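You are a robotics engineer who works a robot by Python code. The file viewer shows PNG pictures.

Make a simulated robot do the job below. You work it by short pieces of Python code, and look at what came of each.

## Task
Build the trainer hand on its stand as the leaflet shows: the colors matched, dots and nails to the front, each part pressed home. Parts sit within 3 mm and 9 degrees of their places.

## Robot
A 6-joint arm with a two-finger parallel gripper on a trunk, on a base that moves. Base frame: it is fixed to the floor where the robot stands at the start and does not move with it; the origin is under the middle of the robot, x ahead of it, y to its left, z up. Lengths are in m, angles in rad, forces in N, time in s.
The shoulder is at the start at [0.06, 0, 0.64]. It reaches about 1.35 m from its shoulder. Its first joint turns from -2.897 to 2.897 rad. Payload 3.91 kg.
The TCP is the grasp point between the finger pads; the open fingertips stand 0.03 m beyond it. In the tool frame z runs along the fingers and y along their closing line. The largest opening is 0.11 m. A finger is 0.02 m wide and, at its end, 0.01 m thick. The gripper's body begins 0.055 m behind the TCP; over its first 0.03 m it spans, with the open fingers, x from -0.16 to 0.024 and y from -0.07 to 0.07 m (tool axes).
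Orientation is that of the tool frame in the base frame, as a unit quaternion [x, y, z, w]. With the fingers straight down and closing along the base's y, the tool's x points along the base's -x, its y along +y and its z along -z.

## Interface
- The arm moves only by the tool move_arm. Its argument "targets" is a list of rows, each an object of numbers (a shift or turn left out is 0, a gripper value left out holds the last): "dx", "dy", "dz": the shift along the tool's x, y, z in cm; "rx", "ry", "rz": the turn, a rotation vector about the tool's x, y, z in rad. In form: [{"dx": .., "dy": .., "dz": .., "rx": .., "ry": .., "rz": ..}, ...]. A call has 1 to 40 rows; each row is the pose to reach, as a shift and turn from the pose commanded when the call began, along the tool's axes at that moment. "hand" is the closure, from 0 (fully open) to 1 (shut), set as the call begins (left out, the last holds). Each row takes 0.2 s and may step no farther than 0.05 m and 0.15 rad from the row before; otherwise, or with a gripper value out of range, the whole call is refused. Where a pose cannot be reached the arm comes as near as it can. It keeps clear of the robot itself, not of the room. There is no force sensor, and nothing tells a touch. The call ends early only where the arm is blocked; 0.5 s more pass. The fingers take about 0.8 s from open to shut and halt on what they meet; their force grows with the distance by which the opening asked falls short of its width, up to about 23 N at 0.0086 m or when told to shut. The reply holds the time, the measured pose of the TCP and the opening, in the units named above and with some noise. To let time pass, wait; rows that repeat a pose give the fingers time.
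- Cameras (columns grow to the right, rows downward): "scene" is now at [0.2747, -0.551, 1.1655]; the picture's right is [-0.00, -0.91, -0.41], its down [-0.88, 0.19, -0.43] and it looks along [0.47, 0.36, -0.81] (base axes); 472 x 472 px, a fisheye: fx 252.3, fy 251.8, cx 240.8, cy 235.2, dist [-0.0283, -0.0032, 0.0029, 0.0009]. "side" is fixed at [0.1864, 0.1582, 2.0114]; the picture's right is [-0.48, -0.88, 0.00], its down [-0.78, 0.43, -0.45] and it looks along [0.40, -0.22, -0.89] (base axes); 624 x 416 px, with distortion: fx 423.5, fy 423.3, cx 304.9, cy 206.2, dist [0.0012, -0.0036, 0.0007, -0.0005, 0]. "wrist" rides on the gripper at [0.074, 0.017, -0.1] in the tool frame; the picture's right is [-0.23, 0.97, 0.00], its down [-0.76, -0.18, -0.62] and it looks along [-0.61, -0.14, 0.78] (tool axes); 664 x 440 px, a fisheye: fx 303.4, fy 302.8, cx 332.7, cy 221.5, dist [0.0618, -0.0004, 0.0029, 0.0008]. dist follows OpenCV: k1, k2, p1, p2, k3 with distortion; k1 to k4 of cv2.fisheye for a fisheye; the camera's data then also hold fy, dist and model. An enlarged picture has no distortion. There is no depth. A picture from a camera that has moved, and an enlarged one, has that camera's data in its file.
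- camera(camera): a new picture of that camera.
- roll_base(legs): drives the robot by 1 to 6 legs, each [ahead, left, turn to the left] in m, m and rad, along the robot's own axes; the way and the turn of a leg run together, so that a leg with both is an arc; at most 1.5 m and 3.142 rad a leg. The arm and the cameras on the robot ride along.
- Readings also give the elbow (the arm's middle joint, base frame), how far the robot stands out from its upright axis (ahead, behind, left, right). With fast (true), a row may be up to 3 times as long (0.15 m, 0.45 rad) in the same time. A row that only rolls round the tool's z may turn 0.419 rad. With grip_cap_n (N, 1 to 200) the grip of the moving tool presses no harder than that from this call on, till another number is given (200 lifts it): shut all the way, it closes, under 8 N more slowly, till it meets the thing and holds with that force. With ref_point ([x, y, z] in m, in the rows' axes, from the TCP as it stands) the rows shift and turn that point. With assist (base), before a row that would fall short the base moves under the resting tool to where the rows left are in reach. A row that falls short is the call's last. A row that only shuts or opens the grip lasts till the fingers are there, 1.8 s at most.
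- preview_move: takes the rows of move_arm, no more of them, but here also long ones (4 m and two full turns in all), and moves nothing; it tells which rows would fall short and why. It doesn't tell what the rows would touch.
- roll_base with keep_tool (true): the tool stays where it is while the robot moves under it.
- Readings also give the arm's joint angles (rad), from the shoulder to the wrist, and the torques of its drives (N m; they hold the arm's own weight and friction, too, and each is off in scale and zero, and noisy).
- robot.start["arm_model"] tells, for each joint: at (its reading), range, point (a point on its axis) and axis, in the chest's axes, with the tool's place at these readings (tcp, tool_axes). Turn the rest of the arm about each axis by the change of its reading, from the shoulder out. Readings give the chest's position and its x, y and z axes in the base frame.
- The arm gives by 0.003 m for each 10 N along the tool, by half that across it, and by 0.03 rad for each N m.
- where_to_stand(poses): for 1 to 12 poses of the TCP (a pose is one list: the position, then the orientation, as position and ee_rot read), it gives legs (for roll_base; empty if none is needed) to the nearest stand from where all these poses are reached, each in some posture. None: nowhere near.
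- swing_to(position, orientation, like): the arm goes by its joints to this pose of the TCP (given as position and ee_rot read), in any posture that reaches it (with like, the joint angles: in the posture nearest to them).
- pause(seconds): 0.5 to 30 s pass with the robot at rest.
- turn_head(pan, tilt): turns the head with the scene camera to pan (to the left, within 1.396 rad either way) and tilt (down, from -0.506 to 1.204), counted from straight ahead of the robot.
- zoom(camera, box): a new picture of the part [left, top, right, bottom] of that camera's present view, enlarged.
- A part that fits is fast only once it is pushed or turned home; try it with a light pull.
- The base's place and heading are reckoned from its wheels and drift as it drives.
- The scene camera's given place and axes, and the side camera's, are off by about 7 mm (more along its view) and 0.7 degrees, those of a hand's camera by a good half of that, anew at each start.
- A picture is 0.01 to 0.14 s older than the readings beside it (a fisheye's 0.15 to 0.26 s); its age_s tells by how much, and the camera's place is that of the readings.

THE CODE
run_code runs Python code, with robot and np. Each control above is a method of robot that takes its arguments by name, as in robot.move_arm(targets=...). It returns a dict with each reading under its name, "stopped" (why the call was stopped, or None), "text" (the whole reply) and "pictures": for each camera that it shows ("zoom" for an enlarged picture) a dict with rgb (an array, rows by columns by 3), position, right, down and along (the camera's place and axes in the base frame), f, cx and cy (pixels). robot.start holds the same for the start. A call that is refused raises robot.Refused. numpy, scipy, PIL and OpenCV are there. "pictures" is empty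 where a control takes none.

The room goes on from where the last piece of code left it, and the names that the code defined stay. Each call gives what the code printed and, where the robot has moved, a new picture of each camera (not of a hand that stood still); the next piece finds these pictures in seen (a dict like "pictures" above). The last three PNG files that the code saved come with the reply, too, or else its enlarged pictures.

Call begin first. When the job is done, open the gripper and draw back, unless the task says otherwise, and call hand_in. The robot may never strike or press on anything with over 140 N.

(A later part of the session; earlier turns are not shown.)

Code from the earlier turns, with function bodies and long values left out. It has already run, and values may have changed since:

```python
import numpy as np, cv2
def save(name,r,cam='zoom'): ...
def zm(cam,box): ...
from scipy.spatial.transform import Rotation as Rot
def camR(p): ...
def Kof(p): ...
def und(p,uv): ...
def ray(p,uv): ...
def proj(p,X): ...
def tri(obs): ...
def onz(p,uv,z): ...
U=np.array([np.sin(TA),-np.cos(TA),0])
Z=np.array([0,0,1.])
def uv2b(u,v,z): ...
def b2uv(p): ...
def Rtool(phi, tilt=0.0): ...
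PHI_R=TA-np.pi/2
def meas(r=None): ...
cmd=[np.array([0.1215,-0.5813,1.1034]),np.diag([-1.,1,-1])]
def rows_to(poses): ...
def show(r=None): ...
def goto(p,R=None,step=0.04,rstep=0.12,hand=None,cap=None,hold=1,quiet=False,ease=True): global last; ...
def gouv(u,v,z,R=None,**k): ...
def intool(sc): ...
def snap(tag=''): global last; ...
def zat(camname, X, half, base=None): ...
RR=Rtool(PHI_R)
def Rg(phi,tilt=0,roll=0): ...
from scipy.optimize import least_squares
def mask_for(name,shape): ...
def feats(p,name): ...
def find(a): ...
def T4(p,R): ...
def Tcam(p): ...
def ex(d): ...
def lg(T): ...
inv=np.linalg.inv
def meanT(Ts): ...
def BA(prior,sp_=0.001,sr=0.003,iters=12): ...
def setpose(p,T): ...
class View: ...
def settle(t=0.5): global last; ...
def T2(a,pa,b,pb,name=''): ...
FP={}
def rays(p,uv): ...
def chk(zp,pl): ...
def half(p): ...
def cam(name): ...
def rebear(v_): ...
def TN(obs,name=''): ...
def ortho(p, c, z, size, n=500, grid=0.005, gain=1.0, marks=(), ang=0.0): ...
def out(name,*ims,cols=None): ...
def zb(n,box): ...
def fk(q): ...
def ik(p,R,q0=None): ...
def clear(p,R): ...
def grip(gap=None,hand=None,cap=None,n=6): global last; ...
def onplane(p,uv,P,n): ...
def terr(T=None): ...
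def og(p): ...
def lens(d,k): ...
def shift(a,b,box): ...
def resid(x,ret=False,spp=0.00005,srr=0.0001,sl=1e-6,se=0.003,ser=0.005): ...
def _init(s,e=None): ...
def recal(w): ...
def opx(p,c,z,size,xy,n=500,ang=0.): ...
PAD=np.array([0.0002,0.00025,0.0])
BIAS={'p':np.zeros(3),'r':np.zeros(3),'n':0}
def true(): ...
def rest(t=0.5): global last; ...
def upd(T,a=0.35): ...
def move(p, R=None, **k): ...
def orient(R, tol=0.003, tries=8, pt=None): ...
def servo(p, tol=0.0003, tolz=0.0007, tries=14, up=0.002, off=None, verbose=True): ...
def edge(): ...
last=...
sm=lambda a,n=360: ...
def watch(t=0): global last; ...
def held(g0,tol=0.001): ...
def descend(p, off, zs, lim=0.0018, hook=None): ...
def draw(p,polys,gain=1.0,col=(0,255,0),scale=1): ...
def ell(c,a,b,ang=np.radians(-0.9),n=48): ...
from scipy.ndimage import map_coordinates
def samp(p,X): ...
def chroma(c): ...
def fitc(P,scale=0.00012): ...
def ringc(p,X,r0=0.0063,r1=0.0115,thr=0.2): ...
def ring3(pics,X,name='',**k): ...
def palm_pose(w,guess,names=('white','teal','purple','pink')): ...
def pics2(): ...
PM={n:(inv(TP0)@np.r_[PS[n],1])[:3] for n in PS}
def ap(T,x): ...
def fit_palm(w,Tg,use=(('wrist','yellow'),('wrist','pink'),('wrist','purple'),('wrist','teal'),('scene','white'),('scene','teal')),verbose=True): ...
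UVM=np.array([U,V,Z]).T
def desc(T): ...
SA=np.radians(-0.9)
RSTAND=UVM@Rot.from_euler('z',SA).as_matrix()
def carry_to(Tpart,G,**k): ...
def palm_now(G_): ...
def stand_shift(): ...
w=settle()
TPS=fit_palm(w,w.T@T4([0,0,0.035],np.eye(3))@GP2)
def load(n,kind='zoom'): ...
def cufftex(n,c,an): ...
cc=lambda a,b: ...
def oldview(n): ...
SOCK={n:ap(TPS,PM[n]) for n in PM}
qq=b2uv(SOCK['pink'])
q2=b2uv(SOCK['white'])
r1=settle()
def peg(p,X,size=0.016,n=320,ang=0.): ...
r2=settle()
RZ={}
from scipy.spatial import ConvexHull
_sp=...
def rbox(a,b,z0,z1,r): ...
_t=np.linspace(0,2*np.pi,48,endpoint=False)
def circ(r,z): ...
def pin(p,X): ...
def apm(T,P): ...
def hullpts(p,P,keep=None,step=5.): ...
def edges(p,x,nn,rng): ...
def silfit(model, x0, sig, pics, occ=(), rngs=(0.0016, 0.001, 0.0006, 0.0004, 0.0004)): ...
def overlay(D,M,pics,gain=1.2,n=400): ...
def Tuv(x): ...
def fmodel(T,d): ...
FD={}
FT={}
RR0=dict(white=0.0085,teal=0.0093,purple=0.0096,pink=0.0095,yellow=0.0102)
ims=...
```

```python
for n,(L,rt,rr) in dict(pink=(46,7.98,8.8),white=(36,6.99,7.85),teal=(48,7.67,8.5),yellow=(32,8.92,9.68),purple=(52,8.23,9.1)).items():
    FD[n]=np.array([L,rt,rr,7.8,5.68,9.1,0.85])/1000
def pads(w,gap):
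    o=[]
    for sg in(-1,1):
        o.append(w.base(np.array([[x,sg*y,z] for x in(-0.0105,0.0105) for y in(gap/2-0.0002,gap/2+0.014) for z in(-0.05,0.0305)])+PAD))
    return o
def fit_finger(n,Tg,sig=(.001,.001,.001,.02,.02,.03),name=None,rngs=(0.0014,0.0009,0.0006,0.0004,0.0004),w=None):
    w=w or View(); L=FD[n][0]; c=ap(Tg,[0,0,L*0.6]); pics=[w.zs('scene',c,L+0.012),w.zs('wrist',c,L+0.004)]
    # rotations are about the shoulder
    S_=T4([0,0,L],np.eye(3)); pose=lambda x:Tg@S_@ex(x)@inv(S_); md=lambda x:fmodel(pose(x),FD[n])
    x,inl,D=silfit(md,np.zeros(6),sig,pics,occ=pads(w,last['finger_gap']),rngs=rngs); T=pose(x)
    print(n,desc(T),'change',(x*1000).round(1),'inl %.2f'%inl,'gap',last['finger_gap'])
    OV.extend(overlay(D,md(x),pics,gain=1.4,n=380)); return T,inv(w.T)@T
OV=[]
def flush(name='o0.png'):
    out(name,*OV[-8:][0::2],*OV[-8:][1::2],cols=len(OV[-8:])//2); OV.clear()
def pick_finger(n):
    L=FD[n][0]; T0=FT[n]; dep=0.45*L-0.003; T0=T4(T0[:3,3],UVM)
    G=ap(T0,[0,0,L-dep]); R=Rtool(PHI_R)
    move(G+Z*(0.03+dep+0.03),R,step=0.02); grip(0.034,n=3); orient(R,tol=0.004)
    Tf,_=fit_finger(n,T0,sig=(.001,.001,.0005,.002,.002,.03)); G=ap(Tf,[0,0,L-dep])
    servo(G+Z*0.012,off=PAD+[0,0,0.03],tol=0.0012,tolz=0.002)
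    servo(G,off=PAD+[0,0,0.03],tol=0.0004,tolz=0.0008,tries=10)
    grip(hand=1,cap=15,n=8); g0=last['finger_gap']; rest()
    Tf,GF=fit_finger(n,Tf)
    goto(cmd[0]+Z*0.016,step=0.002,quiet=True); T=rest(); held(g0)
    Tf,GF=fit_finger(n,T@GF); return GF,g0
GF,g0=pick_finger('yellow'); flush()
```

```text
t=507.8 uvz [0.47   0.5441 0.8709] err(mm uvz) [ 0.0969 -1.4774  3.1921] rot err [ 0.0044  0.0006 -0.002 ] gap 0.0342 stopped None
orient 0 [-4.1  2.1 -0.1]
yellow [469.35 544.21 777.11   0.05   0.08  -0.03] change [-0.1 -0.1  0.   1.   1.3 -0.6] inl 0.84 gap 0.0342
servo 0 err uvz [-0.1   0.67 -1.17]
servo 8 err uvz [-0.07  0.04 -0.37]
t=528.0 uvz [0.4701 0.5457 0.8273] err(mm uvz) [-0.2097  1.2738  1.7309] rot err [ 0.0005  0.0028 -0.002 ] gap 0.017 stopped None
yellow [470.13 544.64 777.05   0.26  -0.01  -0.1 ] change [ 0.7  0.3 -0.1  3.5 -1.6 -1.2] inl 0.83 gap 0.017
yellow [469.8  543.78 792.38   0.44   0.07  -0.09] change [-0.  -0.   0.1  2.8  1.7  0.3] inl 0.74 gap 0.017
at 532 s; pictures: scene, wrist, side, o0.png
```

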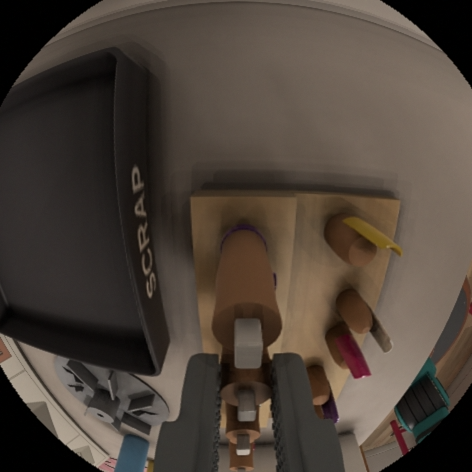

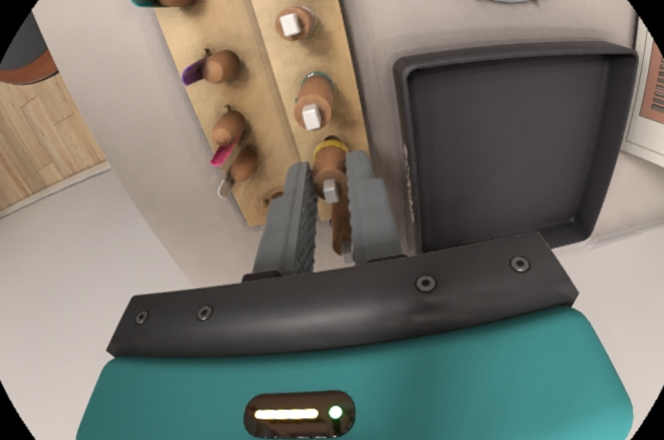

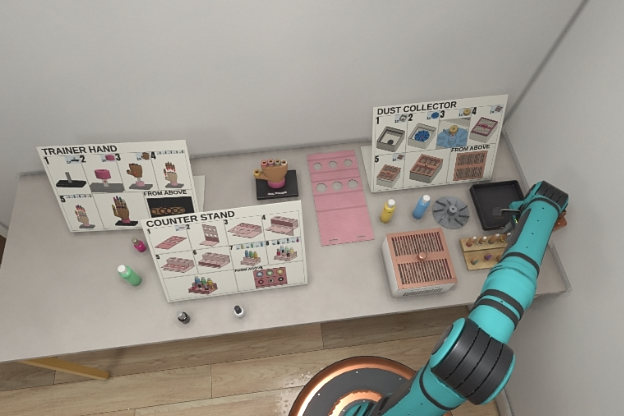

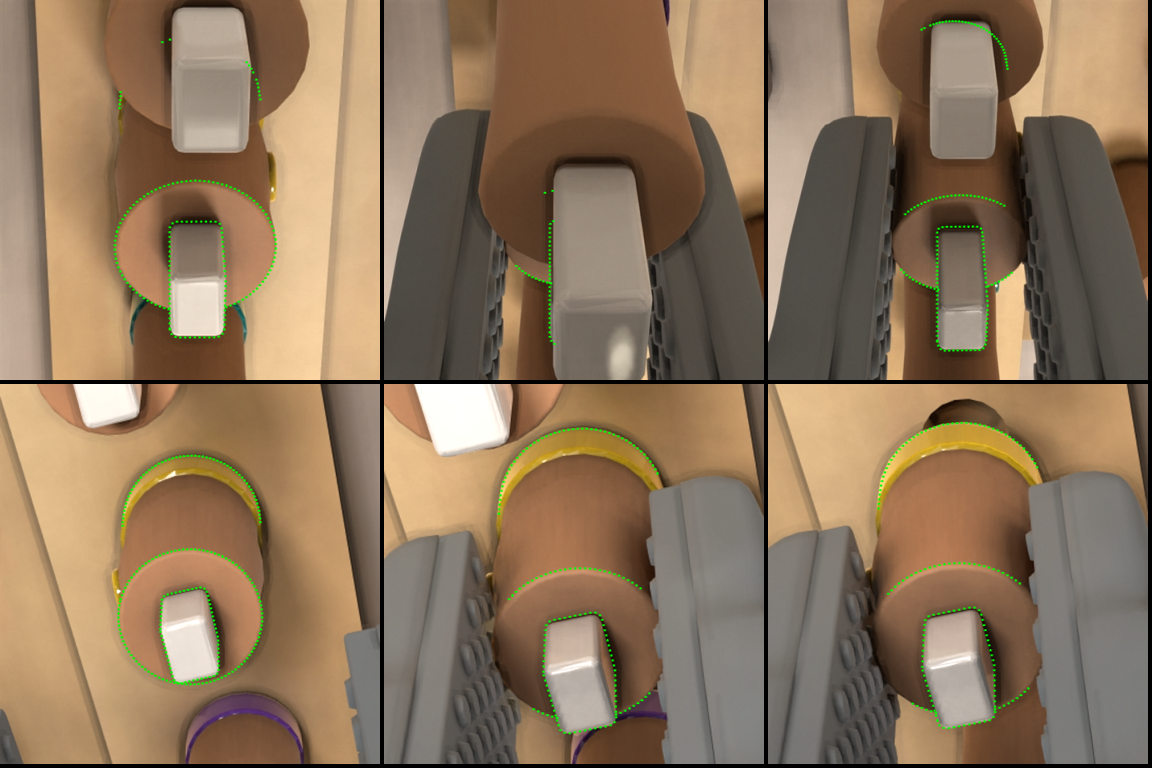

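```python
def to_stand(g0,u,z=1.07):
    q=b2uv(cmd[0])
    gouv(q[0],q[1],q[2]+0.05,step=0.008,quiet=True); held(g0)
    gouv(q[0]-0.03,0.60,0.99,step=0.012,quiet=True); held(g0)
    gouv(0.0,0.66,0.99,step=0.016,quiet=True); held(g0)
    gouv(-0.08,0.79,z,step=0.016,quiet=True); held(g0)
    gouv(u,0.838,z,step=0.014,quiet=True); held(g0)
def over_socket(n,GF,side=0.0,h=0.016):
    Tt=T4(SOCK[n]+Z*h+U*side,RSTAND); Rt=(Tt@inv(GF))[:3,:3]
    goto(cmd[0],Rt,quiet=True); T=orient(Rt,tol=0.004)
    move((Tt@inv(GF))[:3,3]+Z*0.055,step=0.01); T=rest(); upd(T,0.6)
    Tf,GF=fit_finger(n,T@GF)
    move((Tt@inv(GF))[:3,3],step=0.007); T=rest(); upd(T)
    Tf,GF=fit_finger(n,T@GF); return GF
to_stand(g0,-0.28,1.04)
GF=over_socket('yellow',GF,side=-0.002); flush()
```

```text
orient 3 [-1.1 -1.  -2.7]
yellow [-278.32  837.17  933.61   -0.26    0.68   -0.72] change [ 0.3 -0.  -0.1 -3.8 12.7  5.9] inl 0.77 gap 0.017
yellow [-276.93  837.65  878.04   -0.22    0.66   -0.9 ] change [-0.  -0.   0.   0.7 -0.3 -3.1] inl 0.71 gap 0.017
at 562 s; pictures: scene, wrist, side, o0.png
```

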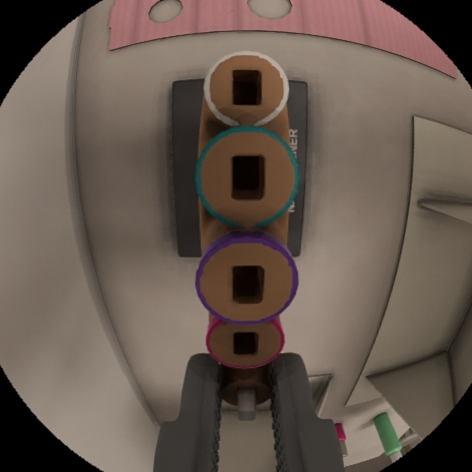

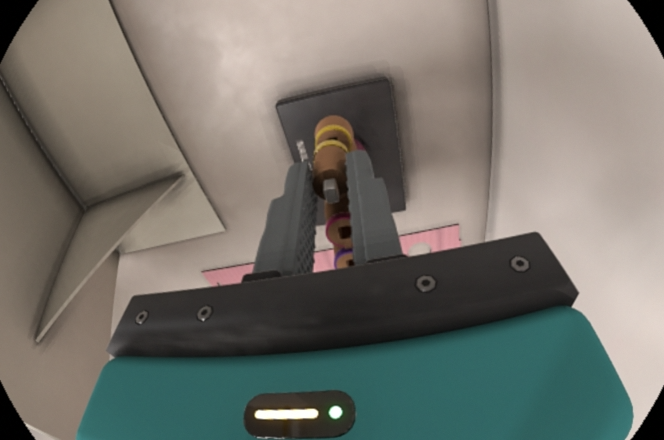

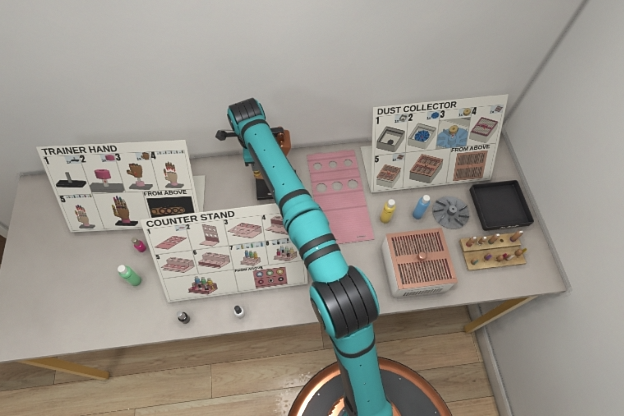

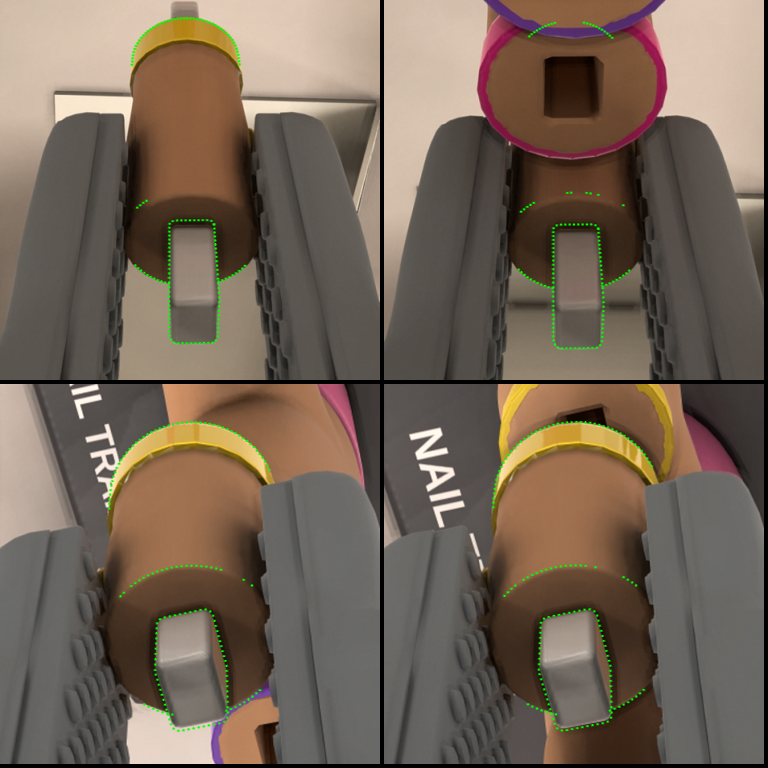

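```python
def insert(n,GF,tgt,h0,steps,pegz=-0.009,fit=None,tol=0.00035):
    off=ap(GF,[0,0,pegz]); p=tgt+Z*pegz
    servo(p+Z*(h0+0.003),off=off,tol=0.001,tolz=0.0012)
    servo(p+Z*h0,off=off,tol=tol,tolz=0.0007,tries=25)
    ok=descend(p,off,steps,lim=0.0022); T=true(); Tf,G2=(fit or fit_finger)(n,T@GF)
    print('seat error uvz',(b2uv(Tf[:3,3]-tgt)*1000).round(2)); return ok,G2
ok,G2=insert('yellow',GF,SOCK['yellow'],0.011,[0.008,0.006,0.003,0.001]); flush()
```

```text
servo 1 err uvz [-0.26  0.77 -1.11]
servo 7 err uvz [0.18 0.2  0.49]
aim 8.0 at [-0.05  0.22  7.9 ] lag -0.10 gap 0.017 [-46.97 -23.06  -0.36  -0.03  -0.06]
aim 6.0 at [-0.16 -0.31  5.39] lag -0.61 gap 0.017 [-47.61 -21.64  -0.26   0.33   0.05]
aim 3.0 at [-0.37 -0.27  2.79] lag -0.21 gap 0.017 [-47.27 -23.08  -0.28   0.1   -0.06]
aim 1.0 at [ 0.04 -0.24  1.18] lag 0.18 gap 0.017 [-45.81 -21.97  -0.61   0.01  -0.1 ]
yellow [-275.6   838.72  863.58    0.3     0.03   -0.86] change [ -0.    0.1  -0.1   8.5 -13.5   0.5] inl 0.66 gap 0.017
seat error uvz [0.57 0.15 1.13]
at 582 s; pictures: scene, wrist, side, o0.png
```

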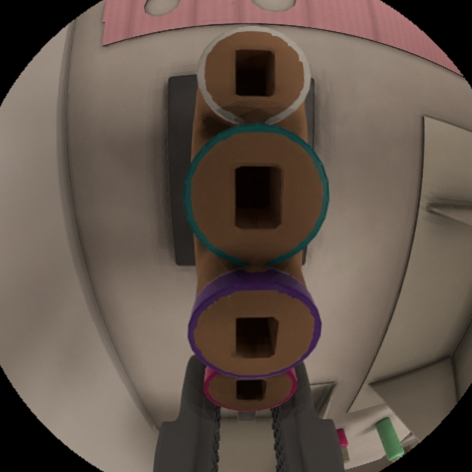

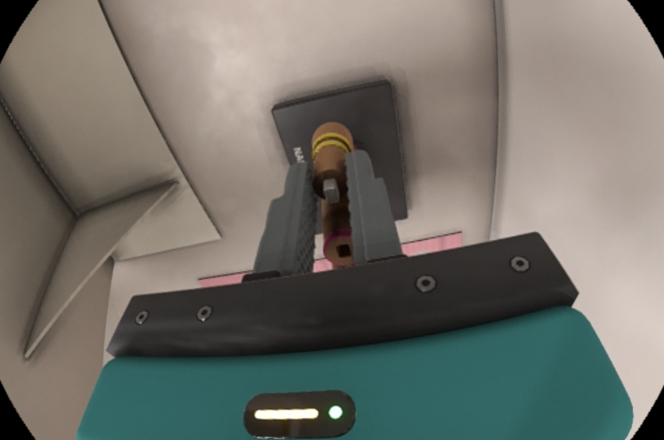

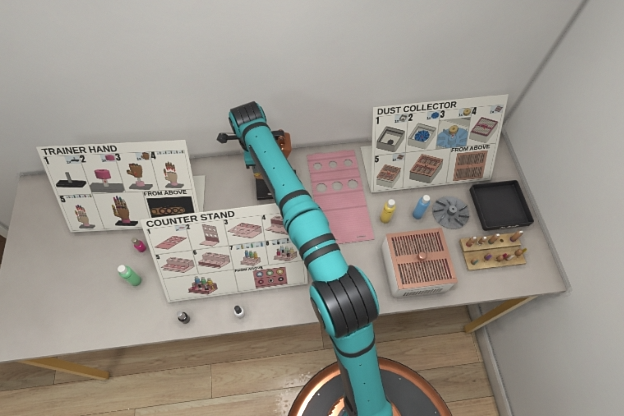

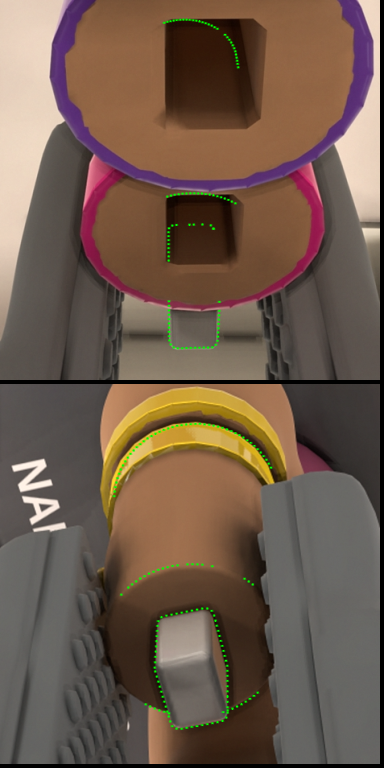

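```python
def press_pull(n,GF,tgt,fit=None,press=(-0.002,-0.0045,-0.0065),pull=(0.0005,0.0028),pegz=-0.009):
    off=ap(GF,[0,0,pegz]); p=tgt+Z*pegz; fit=fit or fit_finger
    descend(p,off,press,lim=0.03); T=true(); Tf,G2=fit(n,T@GF); print('pressed: seat error',(b2uv(Tf[:3,3]-tgt)*1000).round(2))
    z0=(T[:3,3]+T[:3,:3]@off-p)[2]
    descend(p,off,[z0+a for a in pull],lim=0.03); T=true(); Tf,G2=fit(n,T@G2); print('pulled: seat error',(b2uv(Tf[:3,3]-tgt)*1000).round(2))
    rise=(T[:3,3]+T[:3,:3]@off-p)[2]-z0
    descend(p,off,[z0-0.0005],lim=0.03); print('rise under pull %.2f mm'%(rise*1000)); return rise
rise=press_pull('yellow',GF,SOCK['yellow']); flush()
```

```text
aim -2.0 at [-0.23 -0.12  0.17] lag 2.17 gap 0.017 [-41.78 -20.18  -0.53   0.21  -0.01]
aim -4.5 at [-0.22 -0.06  0.06] lag 4.56 gap 0.017 [-38.36 -17.15  -0.32   0.33  -0.04]
aim -6.5 at [-0.24 -0.11  0.08] lag 6.58 gap 0.017 [-35.54 -14.83  -0.69   0.4   -0.07]
yellow [-276.38  838.59  862.54    0.19    0.94   -0.48] change [-0.   0.   0.   3.1  2.5  6.4] inl 0.69 gap 0.017
pressed: seat error [-0.22  0.01  0.09]
aim 0.6 at [-0.18 -0.09  0.09] lag -0.49 gap 0.017 [-48.1  -24.53  -0.15   0.1   -0.03]
aim 2.9 at [-0.47 -0.29  3.97] lag 1.09 gap 0.017 [-46.74 -23.14  -0.21  -0.05  -0.07]
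yellow [-276.57  838.45  866.45    0.03    0.78   -0.88] change [ 0.1 -0.   0.   1.4 -0.  -6.1] inl 0.71 gap 0.017
pulled: seat error [-0.4  -0.12  4.  ]
aim -0.4 at [-0.04 -0.32 -0.01] lag 0.40 gap 0.017 [-47.68 -22.84  -0.25   0.01  -0.02]
rise under pull 3.89 mm
at 590 s; pictures: scene, wrist, side, o0.png
```

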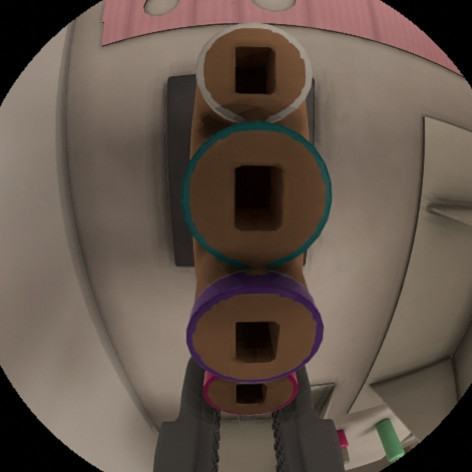

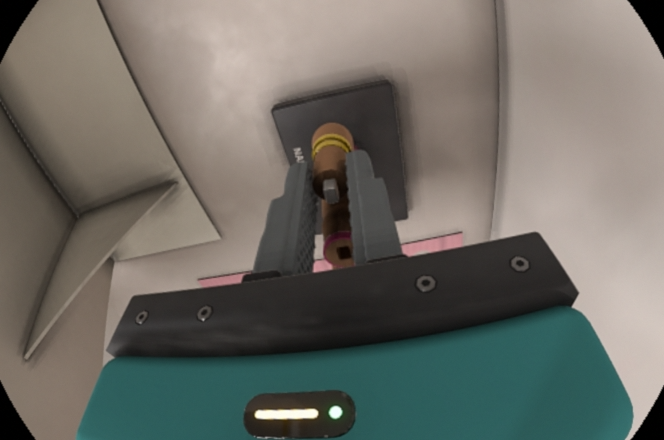

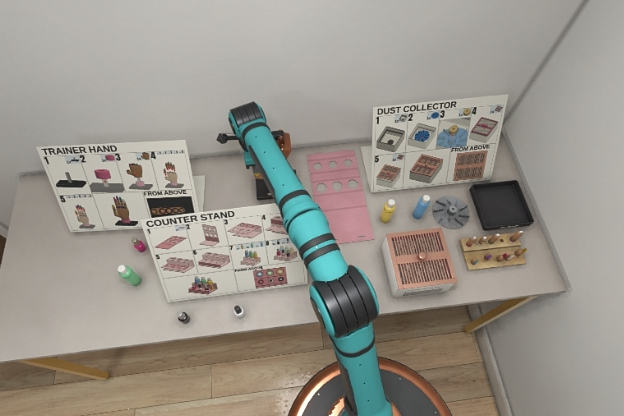

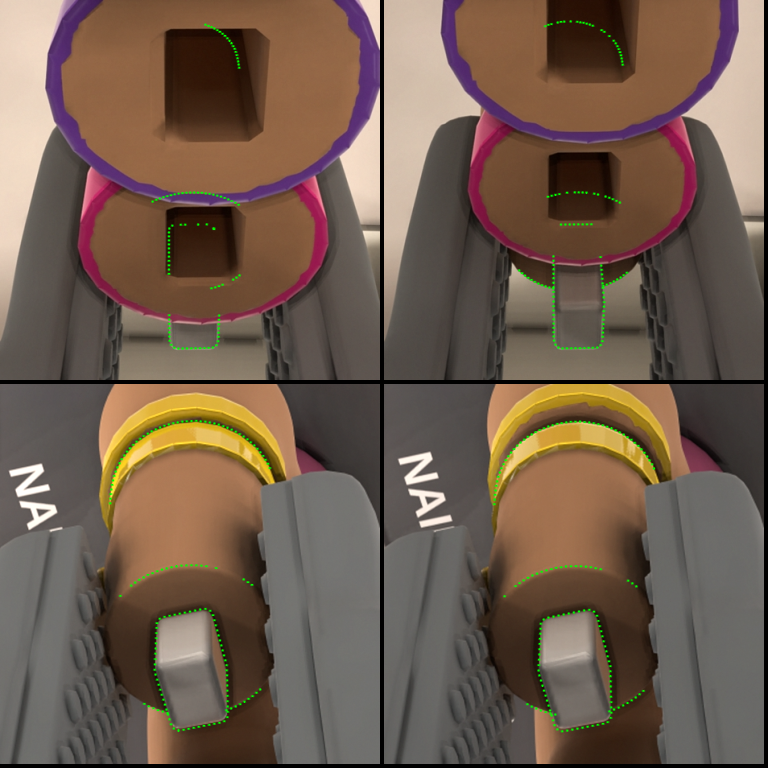

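```python
off=ap(GF,[0,0,-0.009]); p=SOCK['yellow']-Z*0.009
descend(p,off,[-0.003,-0.0065],lim=0.03); print('pull')
descend(p,off,[0.0011,-0.0005,0.0014,-0.0005,0.0017,-0.0005],lim=0.03)
```

```text
aim -3.0 at [-0.19 -0.1   0.03] lag 3.03 gap 0.017 [-39.89 -18.53  -0.3    0.19  -0.12]
aim -6.5 at [-0.29 -0.15  0.06] lag 6.56 gap 0.017 [-33.76 -15.52  -0.85  -0.47  -0.13]
pull
aim 1.1 at [-0.19 -0.17  0.09] lag -1.01 gap 0.017 [-50.64 -24.39  -0.92   0.12   0.01]
aim -0.5 at [-0.21 -0.09  0.1 ] lag 0.60 gap 0.017 [-46.81 -23.67  -0.98   0.33  -0.06]
aim 1.4 at [-0.24 -0.19  0.14] lag -1.26 gap 0.017 [-51.12 -25.54  -0.38  -0.15  -0.03]
aim -0.5 at [-0.17 -0.11  0.07] lag 0.57 gap 0.017 [-46.26 -23.64   0.21  -0.43  -0.03]
aim 1.7 at [-0.17 -0.14  0.15] lag -1.55 gap 0.017 [-50.97 -25.42  -0.19  -0.46   0.07]
aim -0.5 at [-0.18 -0.1   0.06] lag 0.56 gap 0.017 [-46.21 -23.04  -0.1   -0.1   -0.05]
at 599 s; pictures: scene, wrist, side
```

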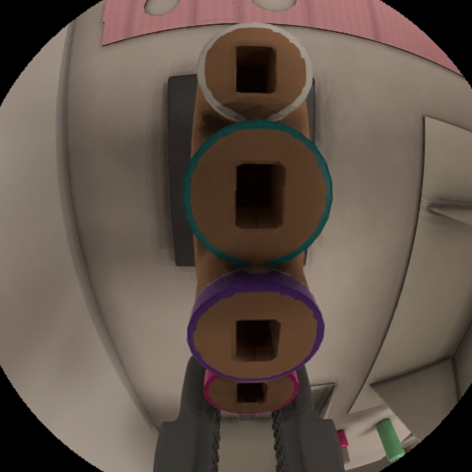

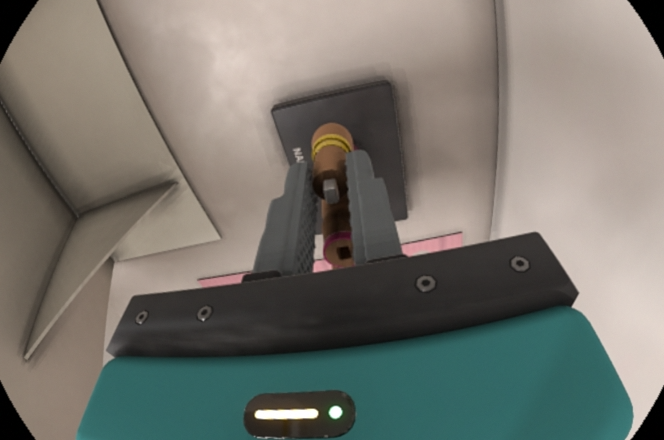

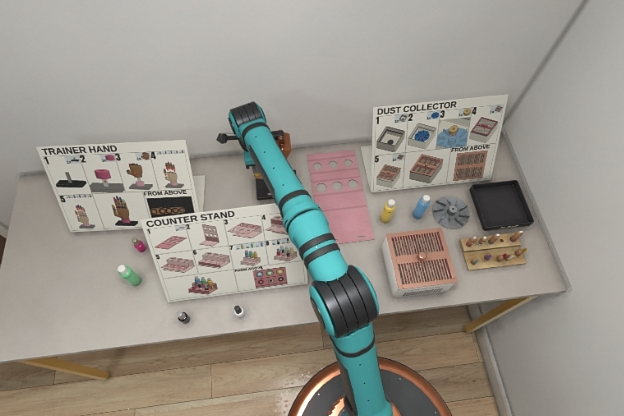

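```python
def release(GF,tgt,gap=0.032,pegz=-0.009,up=0.04):
    off=ap(GF,[0,0,pegz]); p=tgt+Z*pegz
    descend(p,off,[-0.005,-0.0015],lim=0.03); grip(gap,n=6); goto(cmd[0]+Z*up,step=0.006,quiet=True); rest()
def to_rack(u,v=0.544,z=0.93):
    q=b2uv(cmd[0]); gouv(q[0],q[1],max(q[2],1.07),quiet=True,step=0.025)
    gouv(-0.06,0.78,1.07,quiet=True); gouv(0.05,0.62,1.02,quiet=True); gouv(u,v,1.0,quiet=True); gouv(u,v,z,quiet=True,step=0.025)
release(GF,SOCK['yellow'],up=0.045)
PL_={}
PL_['yellow'],_=fit_finger('yellow',T4(SOCK['yellow'],RSTAND),sig=(.001,.001,.001,.01,.01,.03))
to_rack(0.375,z=0.94)
GF,g0=pick_finger('pink'); flush()
```

```text
aim -5.0 at [-0.24 -0.15  0.09] lag 5.09 gap 0.017 [-36.86 -15.76  -0.61   0.26  -0.08]
aim -1.5 at [-0.2  -0.12  0.1 ] lag 1.60 gap 0.017 [-45.25 -20.92  -0.92   0.12   0.03]
t=604.0 uvz [-0.2744  0.8385  0.9124] err(mm uvz) [ 1.2606 -0.7498  1.9262] rot err [ 0.0005 -0.0008 -0.0002] gap 0.032 stopped None
yellow [-276.33  838.62  862.56    0.26    0.44   -1.19] change [ 0.1 -0.1  0.1  4.3  7.8 -5. ] inl 0.88 gap 0.032
t=620.1 uvz [0.3613 0.5447 0.8813] err(mm uvz) [-0.064  -0.4905 -1.138 ] rot err [ 0.0028 -0.0005  0.0008] gap 0.0343 stopped None
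orient 0 [-0.2  0.6  3. ]
pink [361.39 544.49 777.12   0.03   0.02  -0.22] change [ 0.1 -0.  -0.1  0.5  0.4 -3.8] inl 0.80 gap 0.0343
servo 1 err uvz [0.53 0.56 1.4 ]
servo 1 err uvz [-0.12 -0.03  0.01]
t=629.7 uvz [0.361  0.544  0.8347] err(mm uvz) [ 0.0389 -0.8568  1.6241] rot err [0.0038 0.005  0.0025] gap 0.0155 stopped None
pink [360.92 543.82 777.18  -0.58  -0.09   0.2 ] change [ -0.6  -0.2   0.1 -10.6  -1.9   7.2] inl 0.72 gap 0.0155
pink [359.82 543.52 792.41  -0.5    0.21  -0.52] change [  0.1  -0.   -0.1   1.3   5.  -12.5] inl 0.72 gap 0.0154
at 633 s; pictures: scene, wrist, side, o0.png
```

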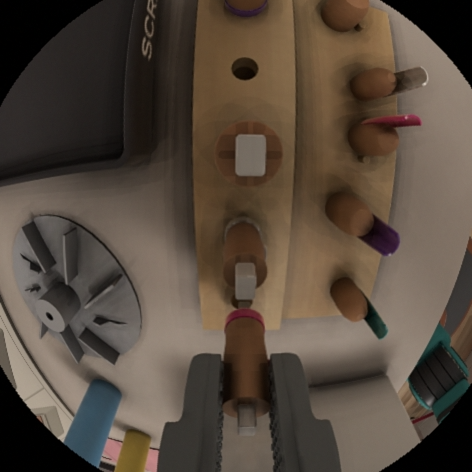

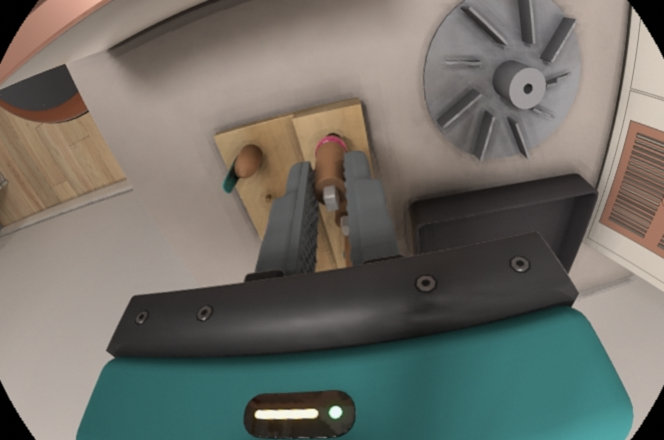

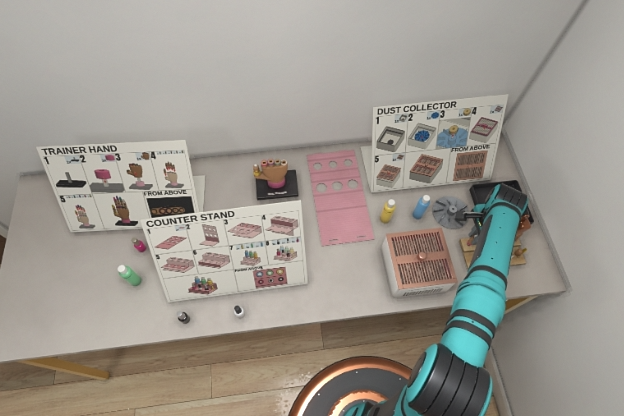

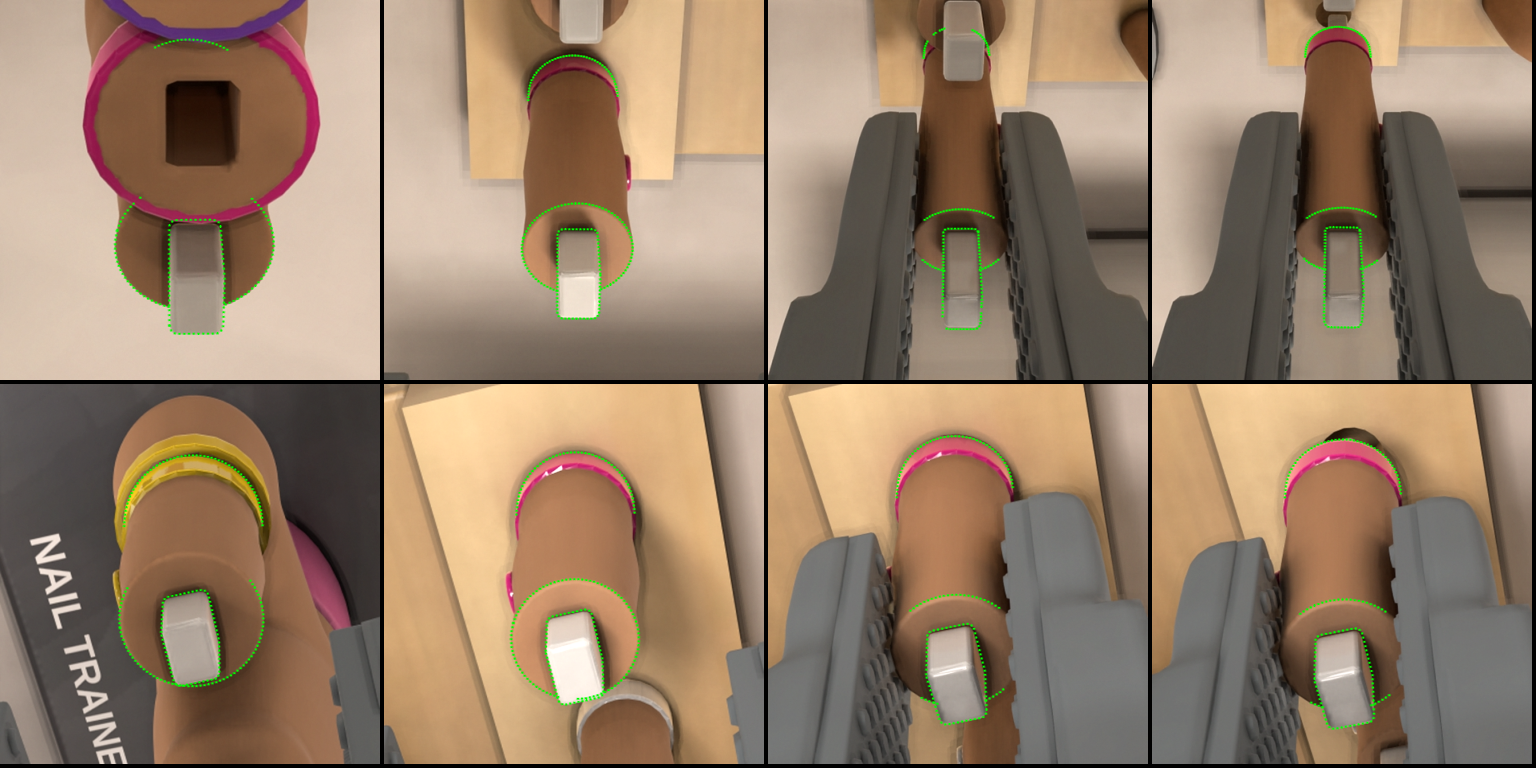

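```python
def seat(n,GF,tgt,fit=None,pegz=-0.009,press=(-0.002,-0.0045,-0.0062)):
    off=ap(GF,[0,0,pegz]); p=tgt+Z*pegz; fit=fit or fit_finger
    descend(p,off,press,lim=0.03); T=true(); Tf,G2=fit(n,T@GF); e=b2uv(Tf[:3,3]-tgt); print('pressed: seat error',(e*1000).round(2))
    z0=(T[:3,3]+T[:3,:3]@off-p)[2]; rs=[]
    for a in(0.0012,0.0013):
        descend(p,off,[z0+a],lim=0.03); T=true(); rs.append((T[:3,3]+T[:3,:3]@off-p)[2]-z0); descend(p,off,[z0-0.0008],lim=0.03)
    print('rise under pull',(np.array(rs)*1000).round(2)); return max(rs)<0.0003 and abs(e[2])<0.0006, G2
def place_finger(n,GF,g0,side=0.003):
    to_stand(g0,b2uv(SOCK[n])[0]+side,1.07)
    GF=over_socket(n,GF,side=side)
    ok,G2=insert(n,GF,SOCK[n],0.011,[0.008,0.006,0.003,0.001])
    if not ok: return False,G2
    return seat(n,G2,SOCK[n])
ok,GF=place_finger('pink',GF,g0); print(ok); flush()
```

```text
orient 0 [-0.8  3.3 -2.2]
pink [-244.81  838.15  983.48    0.16    0.59   -0.39] change [ 0.3 -0.1  0.   3.5  7.1 11.1] inl 0.65 gap 0.0154
pink [-247.42  839.16  928.36    0.14    0.58   -0.4 ] change [-0.1 -0.  -0.  -0.2 -0.2 -0.2] inl 0.66 gap 0.0154
servo 3 err uvz [-0.03  0.7   0.41]
servo 0 err uvz [-0.04  0.17  0.51]
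aim 8.0 at [-0.07  0.22  8.51] lag 0.51 gap 0.0154 [-46.49 -23.11  -0.42  -0.22   0.05]
aim 6.0 at [-0.08 -0.28  5.81] lag -0.19 gap 0.0154 [-46.29 -23.59  -0.48  -0.04  -0.06]
aim 3.0 at [ 0.11 -0.58  3.91] lag 0.90 gap 0.0154 [-45.11 -21.33  -0.53   0.77  -0.06]
aim 1.0 at [ 0.04 -0.58  2.54] lag 1.54 gap 0.0154 [-46.73 -22.19  -0.3    0.8    0.06]
pink [-248.53  837.77  914.79    0.96    0.78   -0.23] change [ 0.  -0.  -0.   7.3  1.9  3.2] inl 0.63 gap 0.0154
seat error uvz [ 0.1  -0.36  2.54]
aim -2.0 at [-0.13  0.03  0.42] lag 2.42 gap 0.0154 [-41.8  -18.11  -0.89   1.39  -0.15]
aim -4.5 at [-0.15  0.13  0.4 ] lag 4.89 gap 0.0154 [-39.18 -15.02  -0.63   1.52  -0.07]
aim -6.2 at [-0.14  0.32  0.3 ] lag 6.50 gap 0.0154 [-34.98 -13.72  -0.7    0.85  -0.01]
pink [-248.66  838.16  912.62    0.49    0.6    -0.37] change [ 0.   0.1  0.1 -5.2 -0.1 -2.3] inl 0.66 gap 0.0154
pressed: seat error [-0.04  0.03  0.37]
aim 1.5 at [-0.23 -0.    0.39] lag -1.11 gap 0.0154 [-49.26 -23.59  -0.89   0.88  -0.06]
aim -0.5 at [-0.17 -0.1   0.4 ] lag 0.90 gap 0.0154 [-45.76 -21.23  -0.76   1.27   0.03]
aim 1.6 at [-0.16 -0.1   0.4 ] lag -1.20 gap 0.0154 [-46.21 -21.28  -0.76   1.35   0.02]
aim -0.5 at [-0.22 -0.17  0.4 ] lag 0.90 gap 0.0154 [-44.31 -19.98  -0.79   1.22   0.01]
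rise under pull [0.09 0.1 ]
True
at 677 s; pictures: scene, wrist, side, o0.png
```

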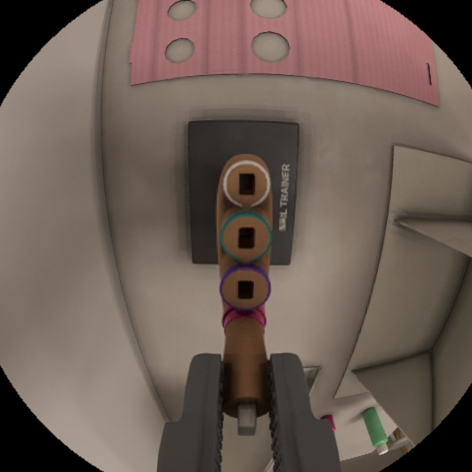

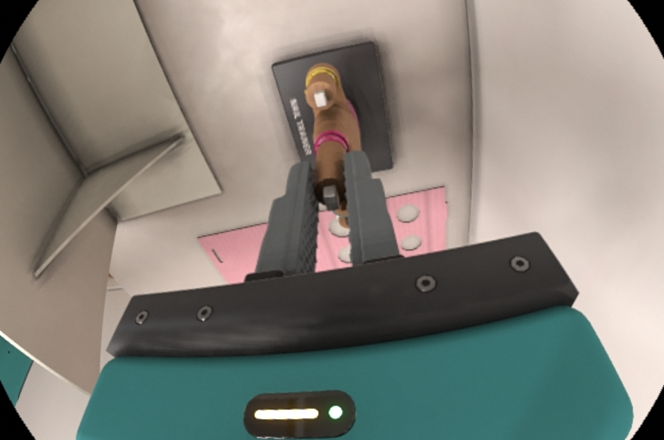

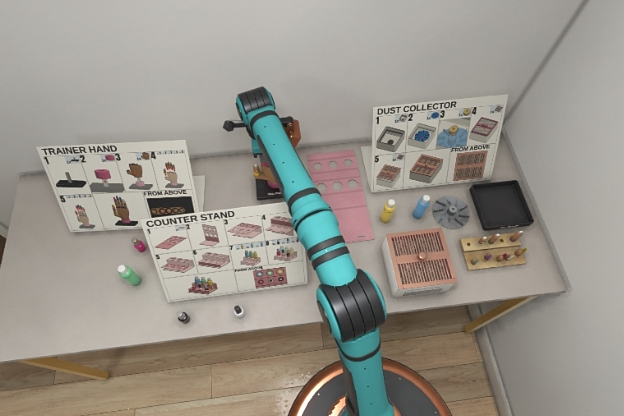

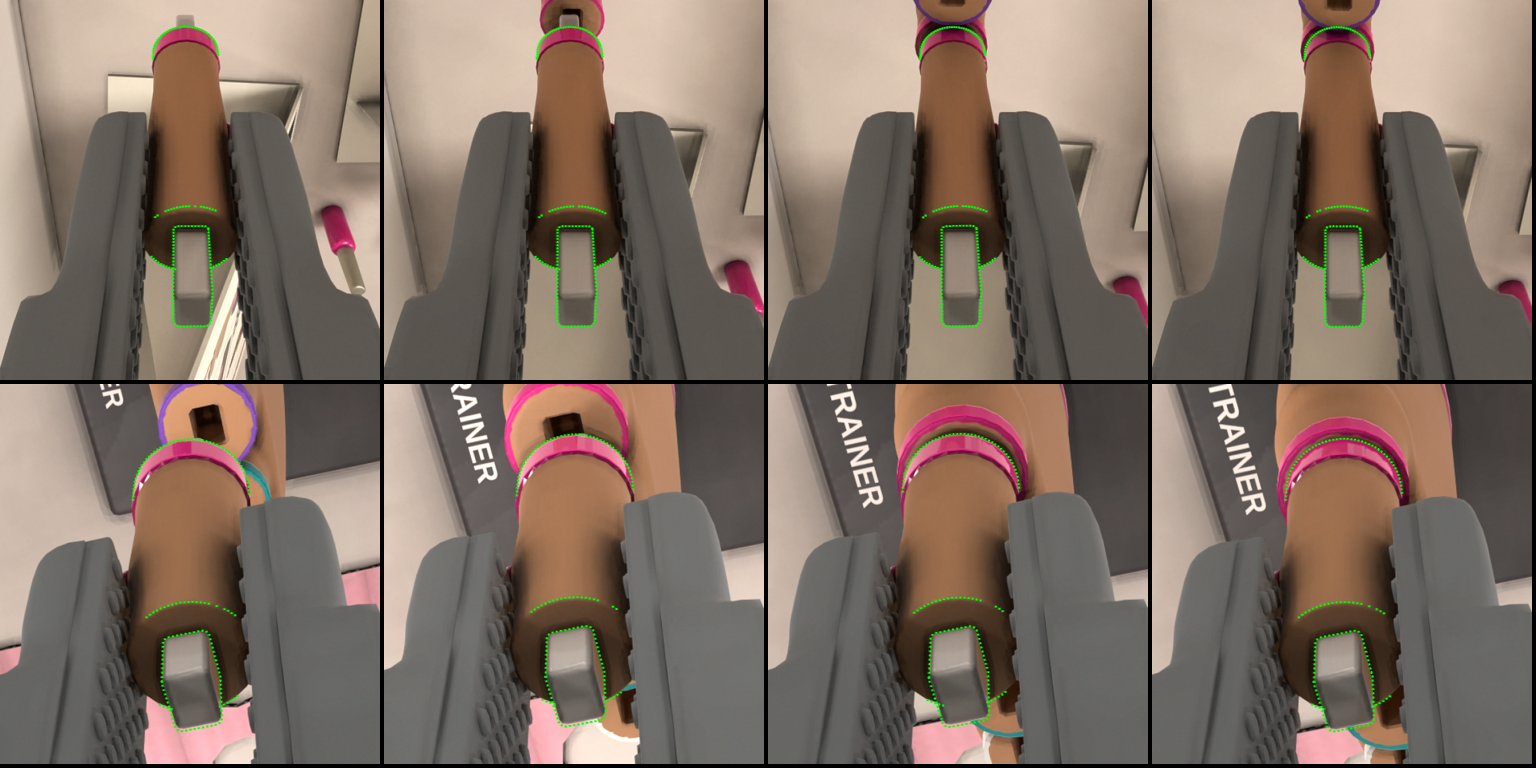

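```python
def torq(k=4):
    global last
    a=[]
    for i in range(k): last=robot.pause(seconds=0.5); a.append(last['joint torques'])
    return np.mean(a,0)
def descend(p,off,zs,lim=0.0018,hook=None,relief=True):
    for dz in zs:
        T=true(); tgt=np.array(p)+Z*dz-T[:3,:3]@off
        move(tgt,step=0.002); tq=torq(2); T=true(); e=T[:3,3]-tgt
        er=T[:3,3]-np.array(last['chest position']); er[2]=0; er/=np.linalg.norm(er); et=np.cross(er,Z)
        side=-(tq[5]+0.1)*0.0006*er-(tq[4]+0.3)*0.0006*et
        if relief: BIAS['p']+=0.5*(side+e*[1,1,0]*0.5)
        print('aim %.1f'%(dz*1000),'at',(b2uv(T[:3,3]+T[:3,:3]@off-p)*1000).round(2),'lag %.2f'%(e[2]*1000),'gap',last['finger_gap'],'Fz %.1f'%(((tq[1]+46.6)/0.81+(tq[3]+23.1)/0.53)/2),'side N',(b2uv(side)[:2]*6700).round(1))
        if hook: hook()
        if e[2]>lim: return False
    return True
off=ap(GF,[0,0,-0.009]); p=SOCK['pink']-Z*0.009
descend(p,off,[-0.003,-0.001,-0.003],lim=0.03)
ok,GF=seat('pink',GF,SOCK['pink'],press=(-0.0062,)); print(ok); OV.clear()
```

```text
aim -3.0 at [-0.2  -0.27  0.36] lag 3.36 gap 0.0154 Fz 9.3 side N [ 0.6 -5.9]
aim -1.0 at [-0.2  -0.18  0.37] lag 1.37 gap 0.0154 Fz 5.3 side N [ 1.4 -3.7]
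aim -3.0 at [-0.2  -0.1   0.31] lag 3.31 gap 0.0154 Fz 8.7 side N [ 0.3 -1.1]
aim -6.2 at [-0.15 -0.07  0.28] lag 6.47 gap 0.0154 Fz 16.0 side N [ 2.6 -1.8]
pink [-248.69  837.89  912.58    0.23    0.42   -0.31] change [-0.1  0.   0.  -2.6 -1.9  0.3] inl 0.67 gap 0.0154
pressed: seat error [-0.07 -0.24  0.32]
aim 1.5 at [-0.17 -0.13  0.39] lag -1.08 gap 0.0154 Fz -1.4 side N [ 3.5 -3.5]
aim -0.5 at [-0.2  -0.2   0.28] lag 0.81 gap 0.0154 Fz 2.2 side N [ 3.  -1.6]
aim 1.6 at [-0.17 -0.19  0.33] lag -1.24 gap 0.0154 Fz -4.0 side N [0.8 0.3]
aim -0.5 at [-0.12 -0.16  0.36] lag 0.89 gap 0.0154 Fz 1.9 side N [ 2.6 -0.2]
rise under pull [0.12 0.05]
True
at 692 s; pictures: scene, wrist, side, 1695_zoom.png, 1696_zoom.png
```

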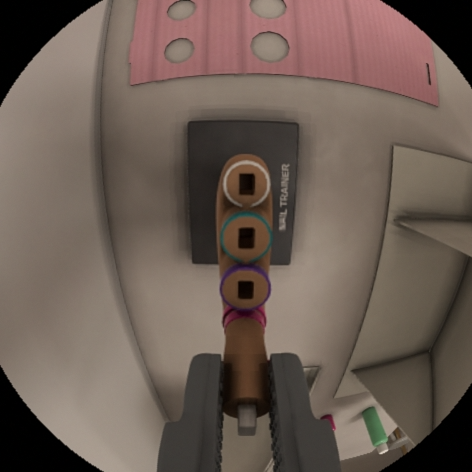

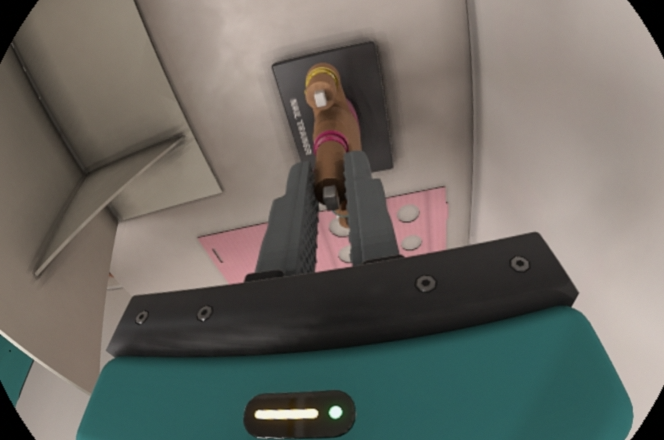

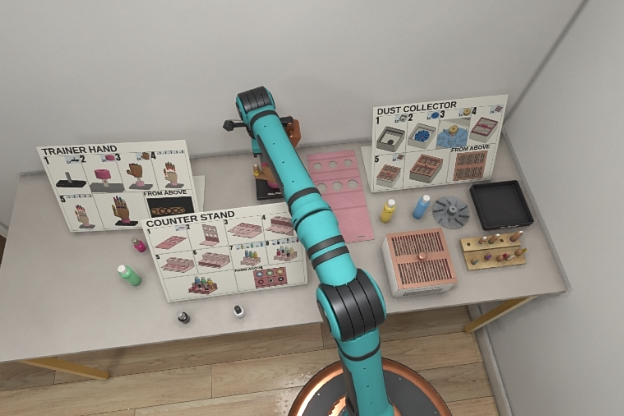

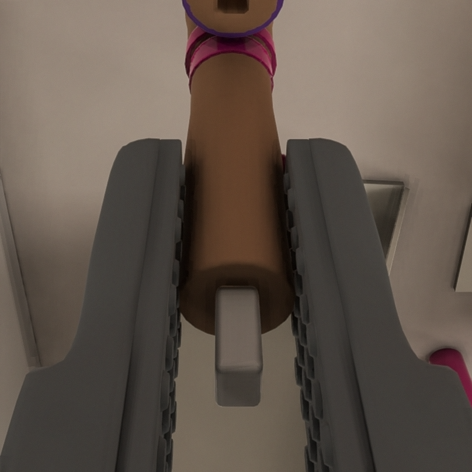

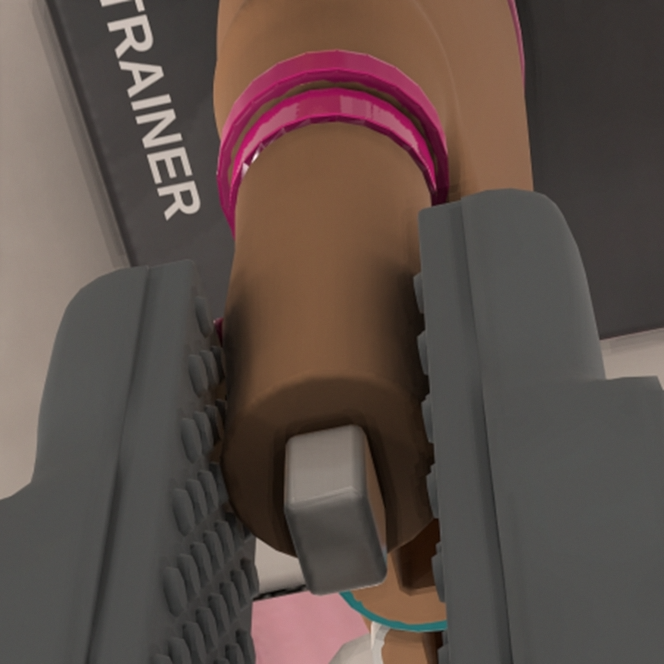

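```python
release(GF,SOCK['pink'],up=0.045)
PL_['pink'],_=fit_finger('pink',T4(SOCK['pink'],RSTAND),sig=(.001,.001,.001,.01,.01,.03))
to_rack(0.38,z=1.0)
x,y,h=last['robot x, y, heading']; d=np.array([np.sin(h),-np.cos(h),0])
for tl in(0,0.12):
    goto(cmd[0],Rtool(-np.pi/2+h,tl),quiet=True); T=rest(); print(tl,last['stands out'][3]-(T[:3,3]+T[:3,2]*0.03-[x,y,0])@d)
goto(cmd[0],RR,quiet=True); flush()
w=settle(); a_=zm('wrist',[60,110,260,310]); a_=setpose(a_,w.C['wrist']@inv(Tcam(w.raw['wrist']))@Tcam(a_)); out('o1.png',a_['rgb'])
```

```text
aim -5.0 at [-0.14 -0.29  0.36] lag 5.36 gap 0.0154 Fz 13.0 side N [2.8 2.9]
aim -1.5 at [-0.15 -0.18  0.45] lag 1.95 gap 0.0154 Fz 5.8 side N [5.2 5.1]
t=698.1 uvz [-0.2469  0.839   0.9684] err(mm uvz) [ 0.572  -0.7475  0.2653] rot err [ 0.0028 -0.0037 -0.0012] gap 0.0323 stopped None
pink [-248.67  837.92  912.59    0.14    0.2    -0.82] change [ 0.1 -0.3  0.3  2.4  3.5  1.4] inl 0.84 gap 0.0323
0 0.11077255433994704
0.12 0.09388700818076978
at 717 s; pictures: scene, wrist, side, o0.png, o1.png
```

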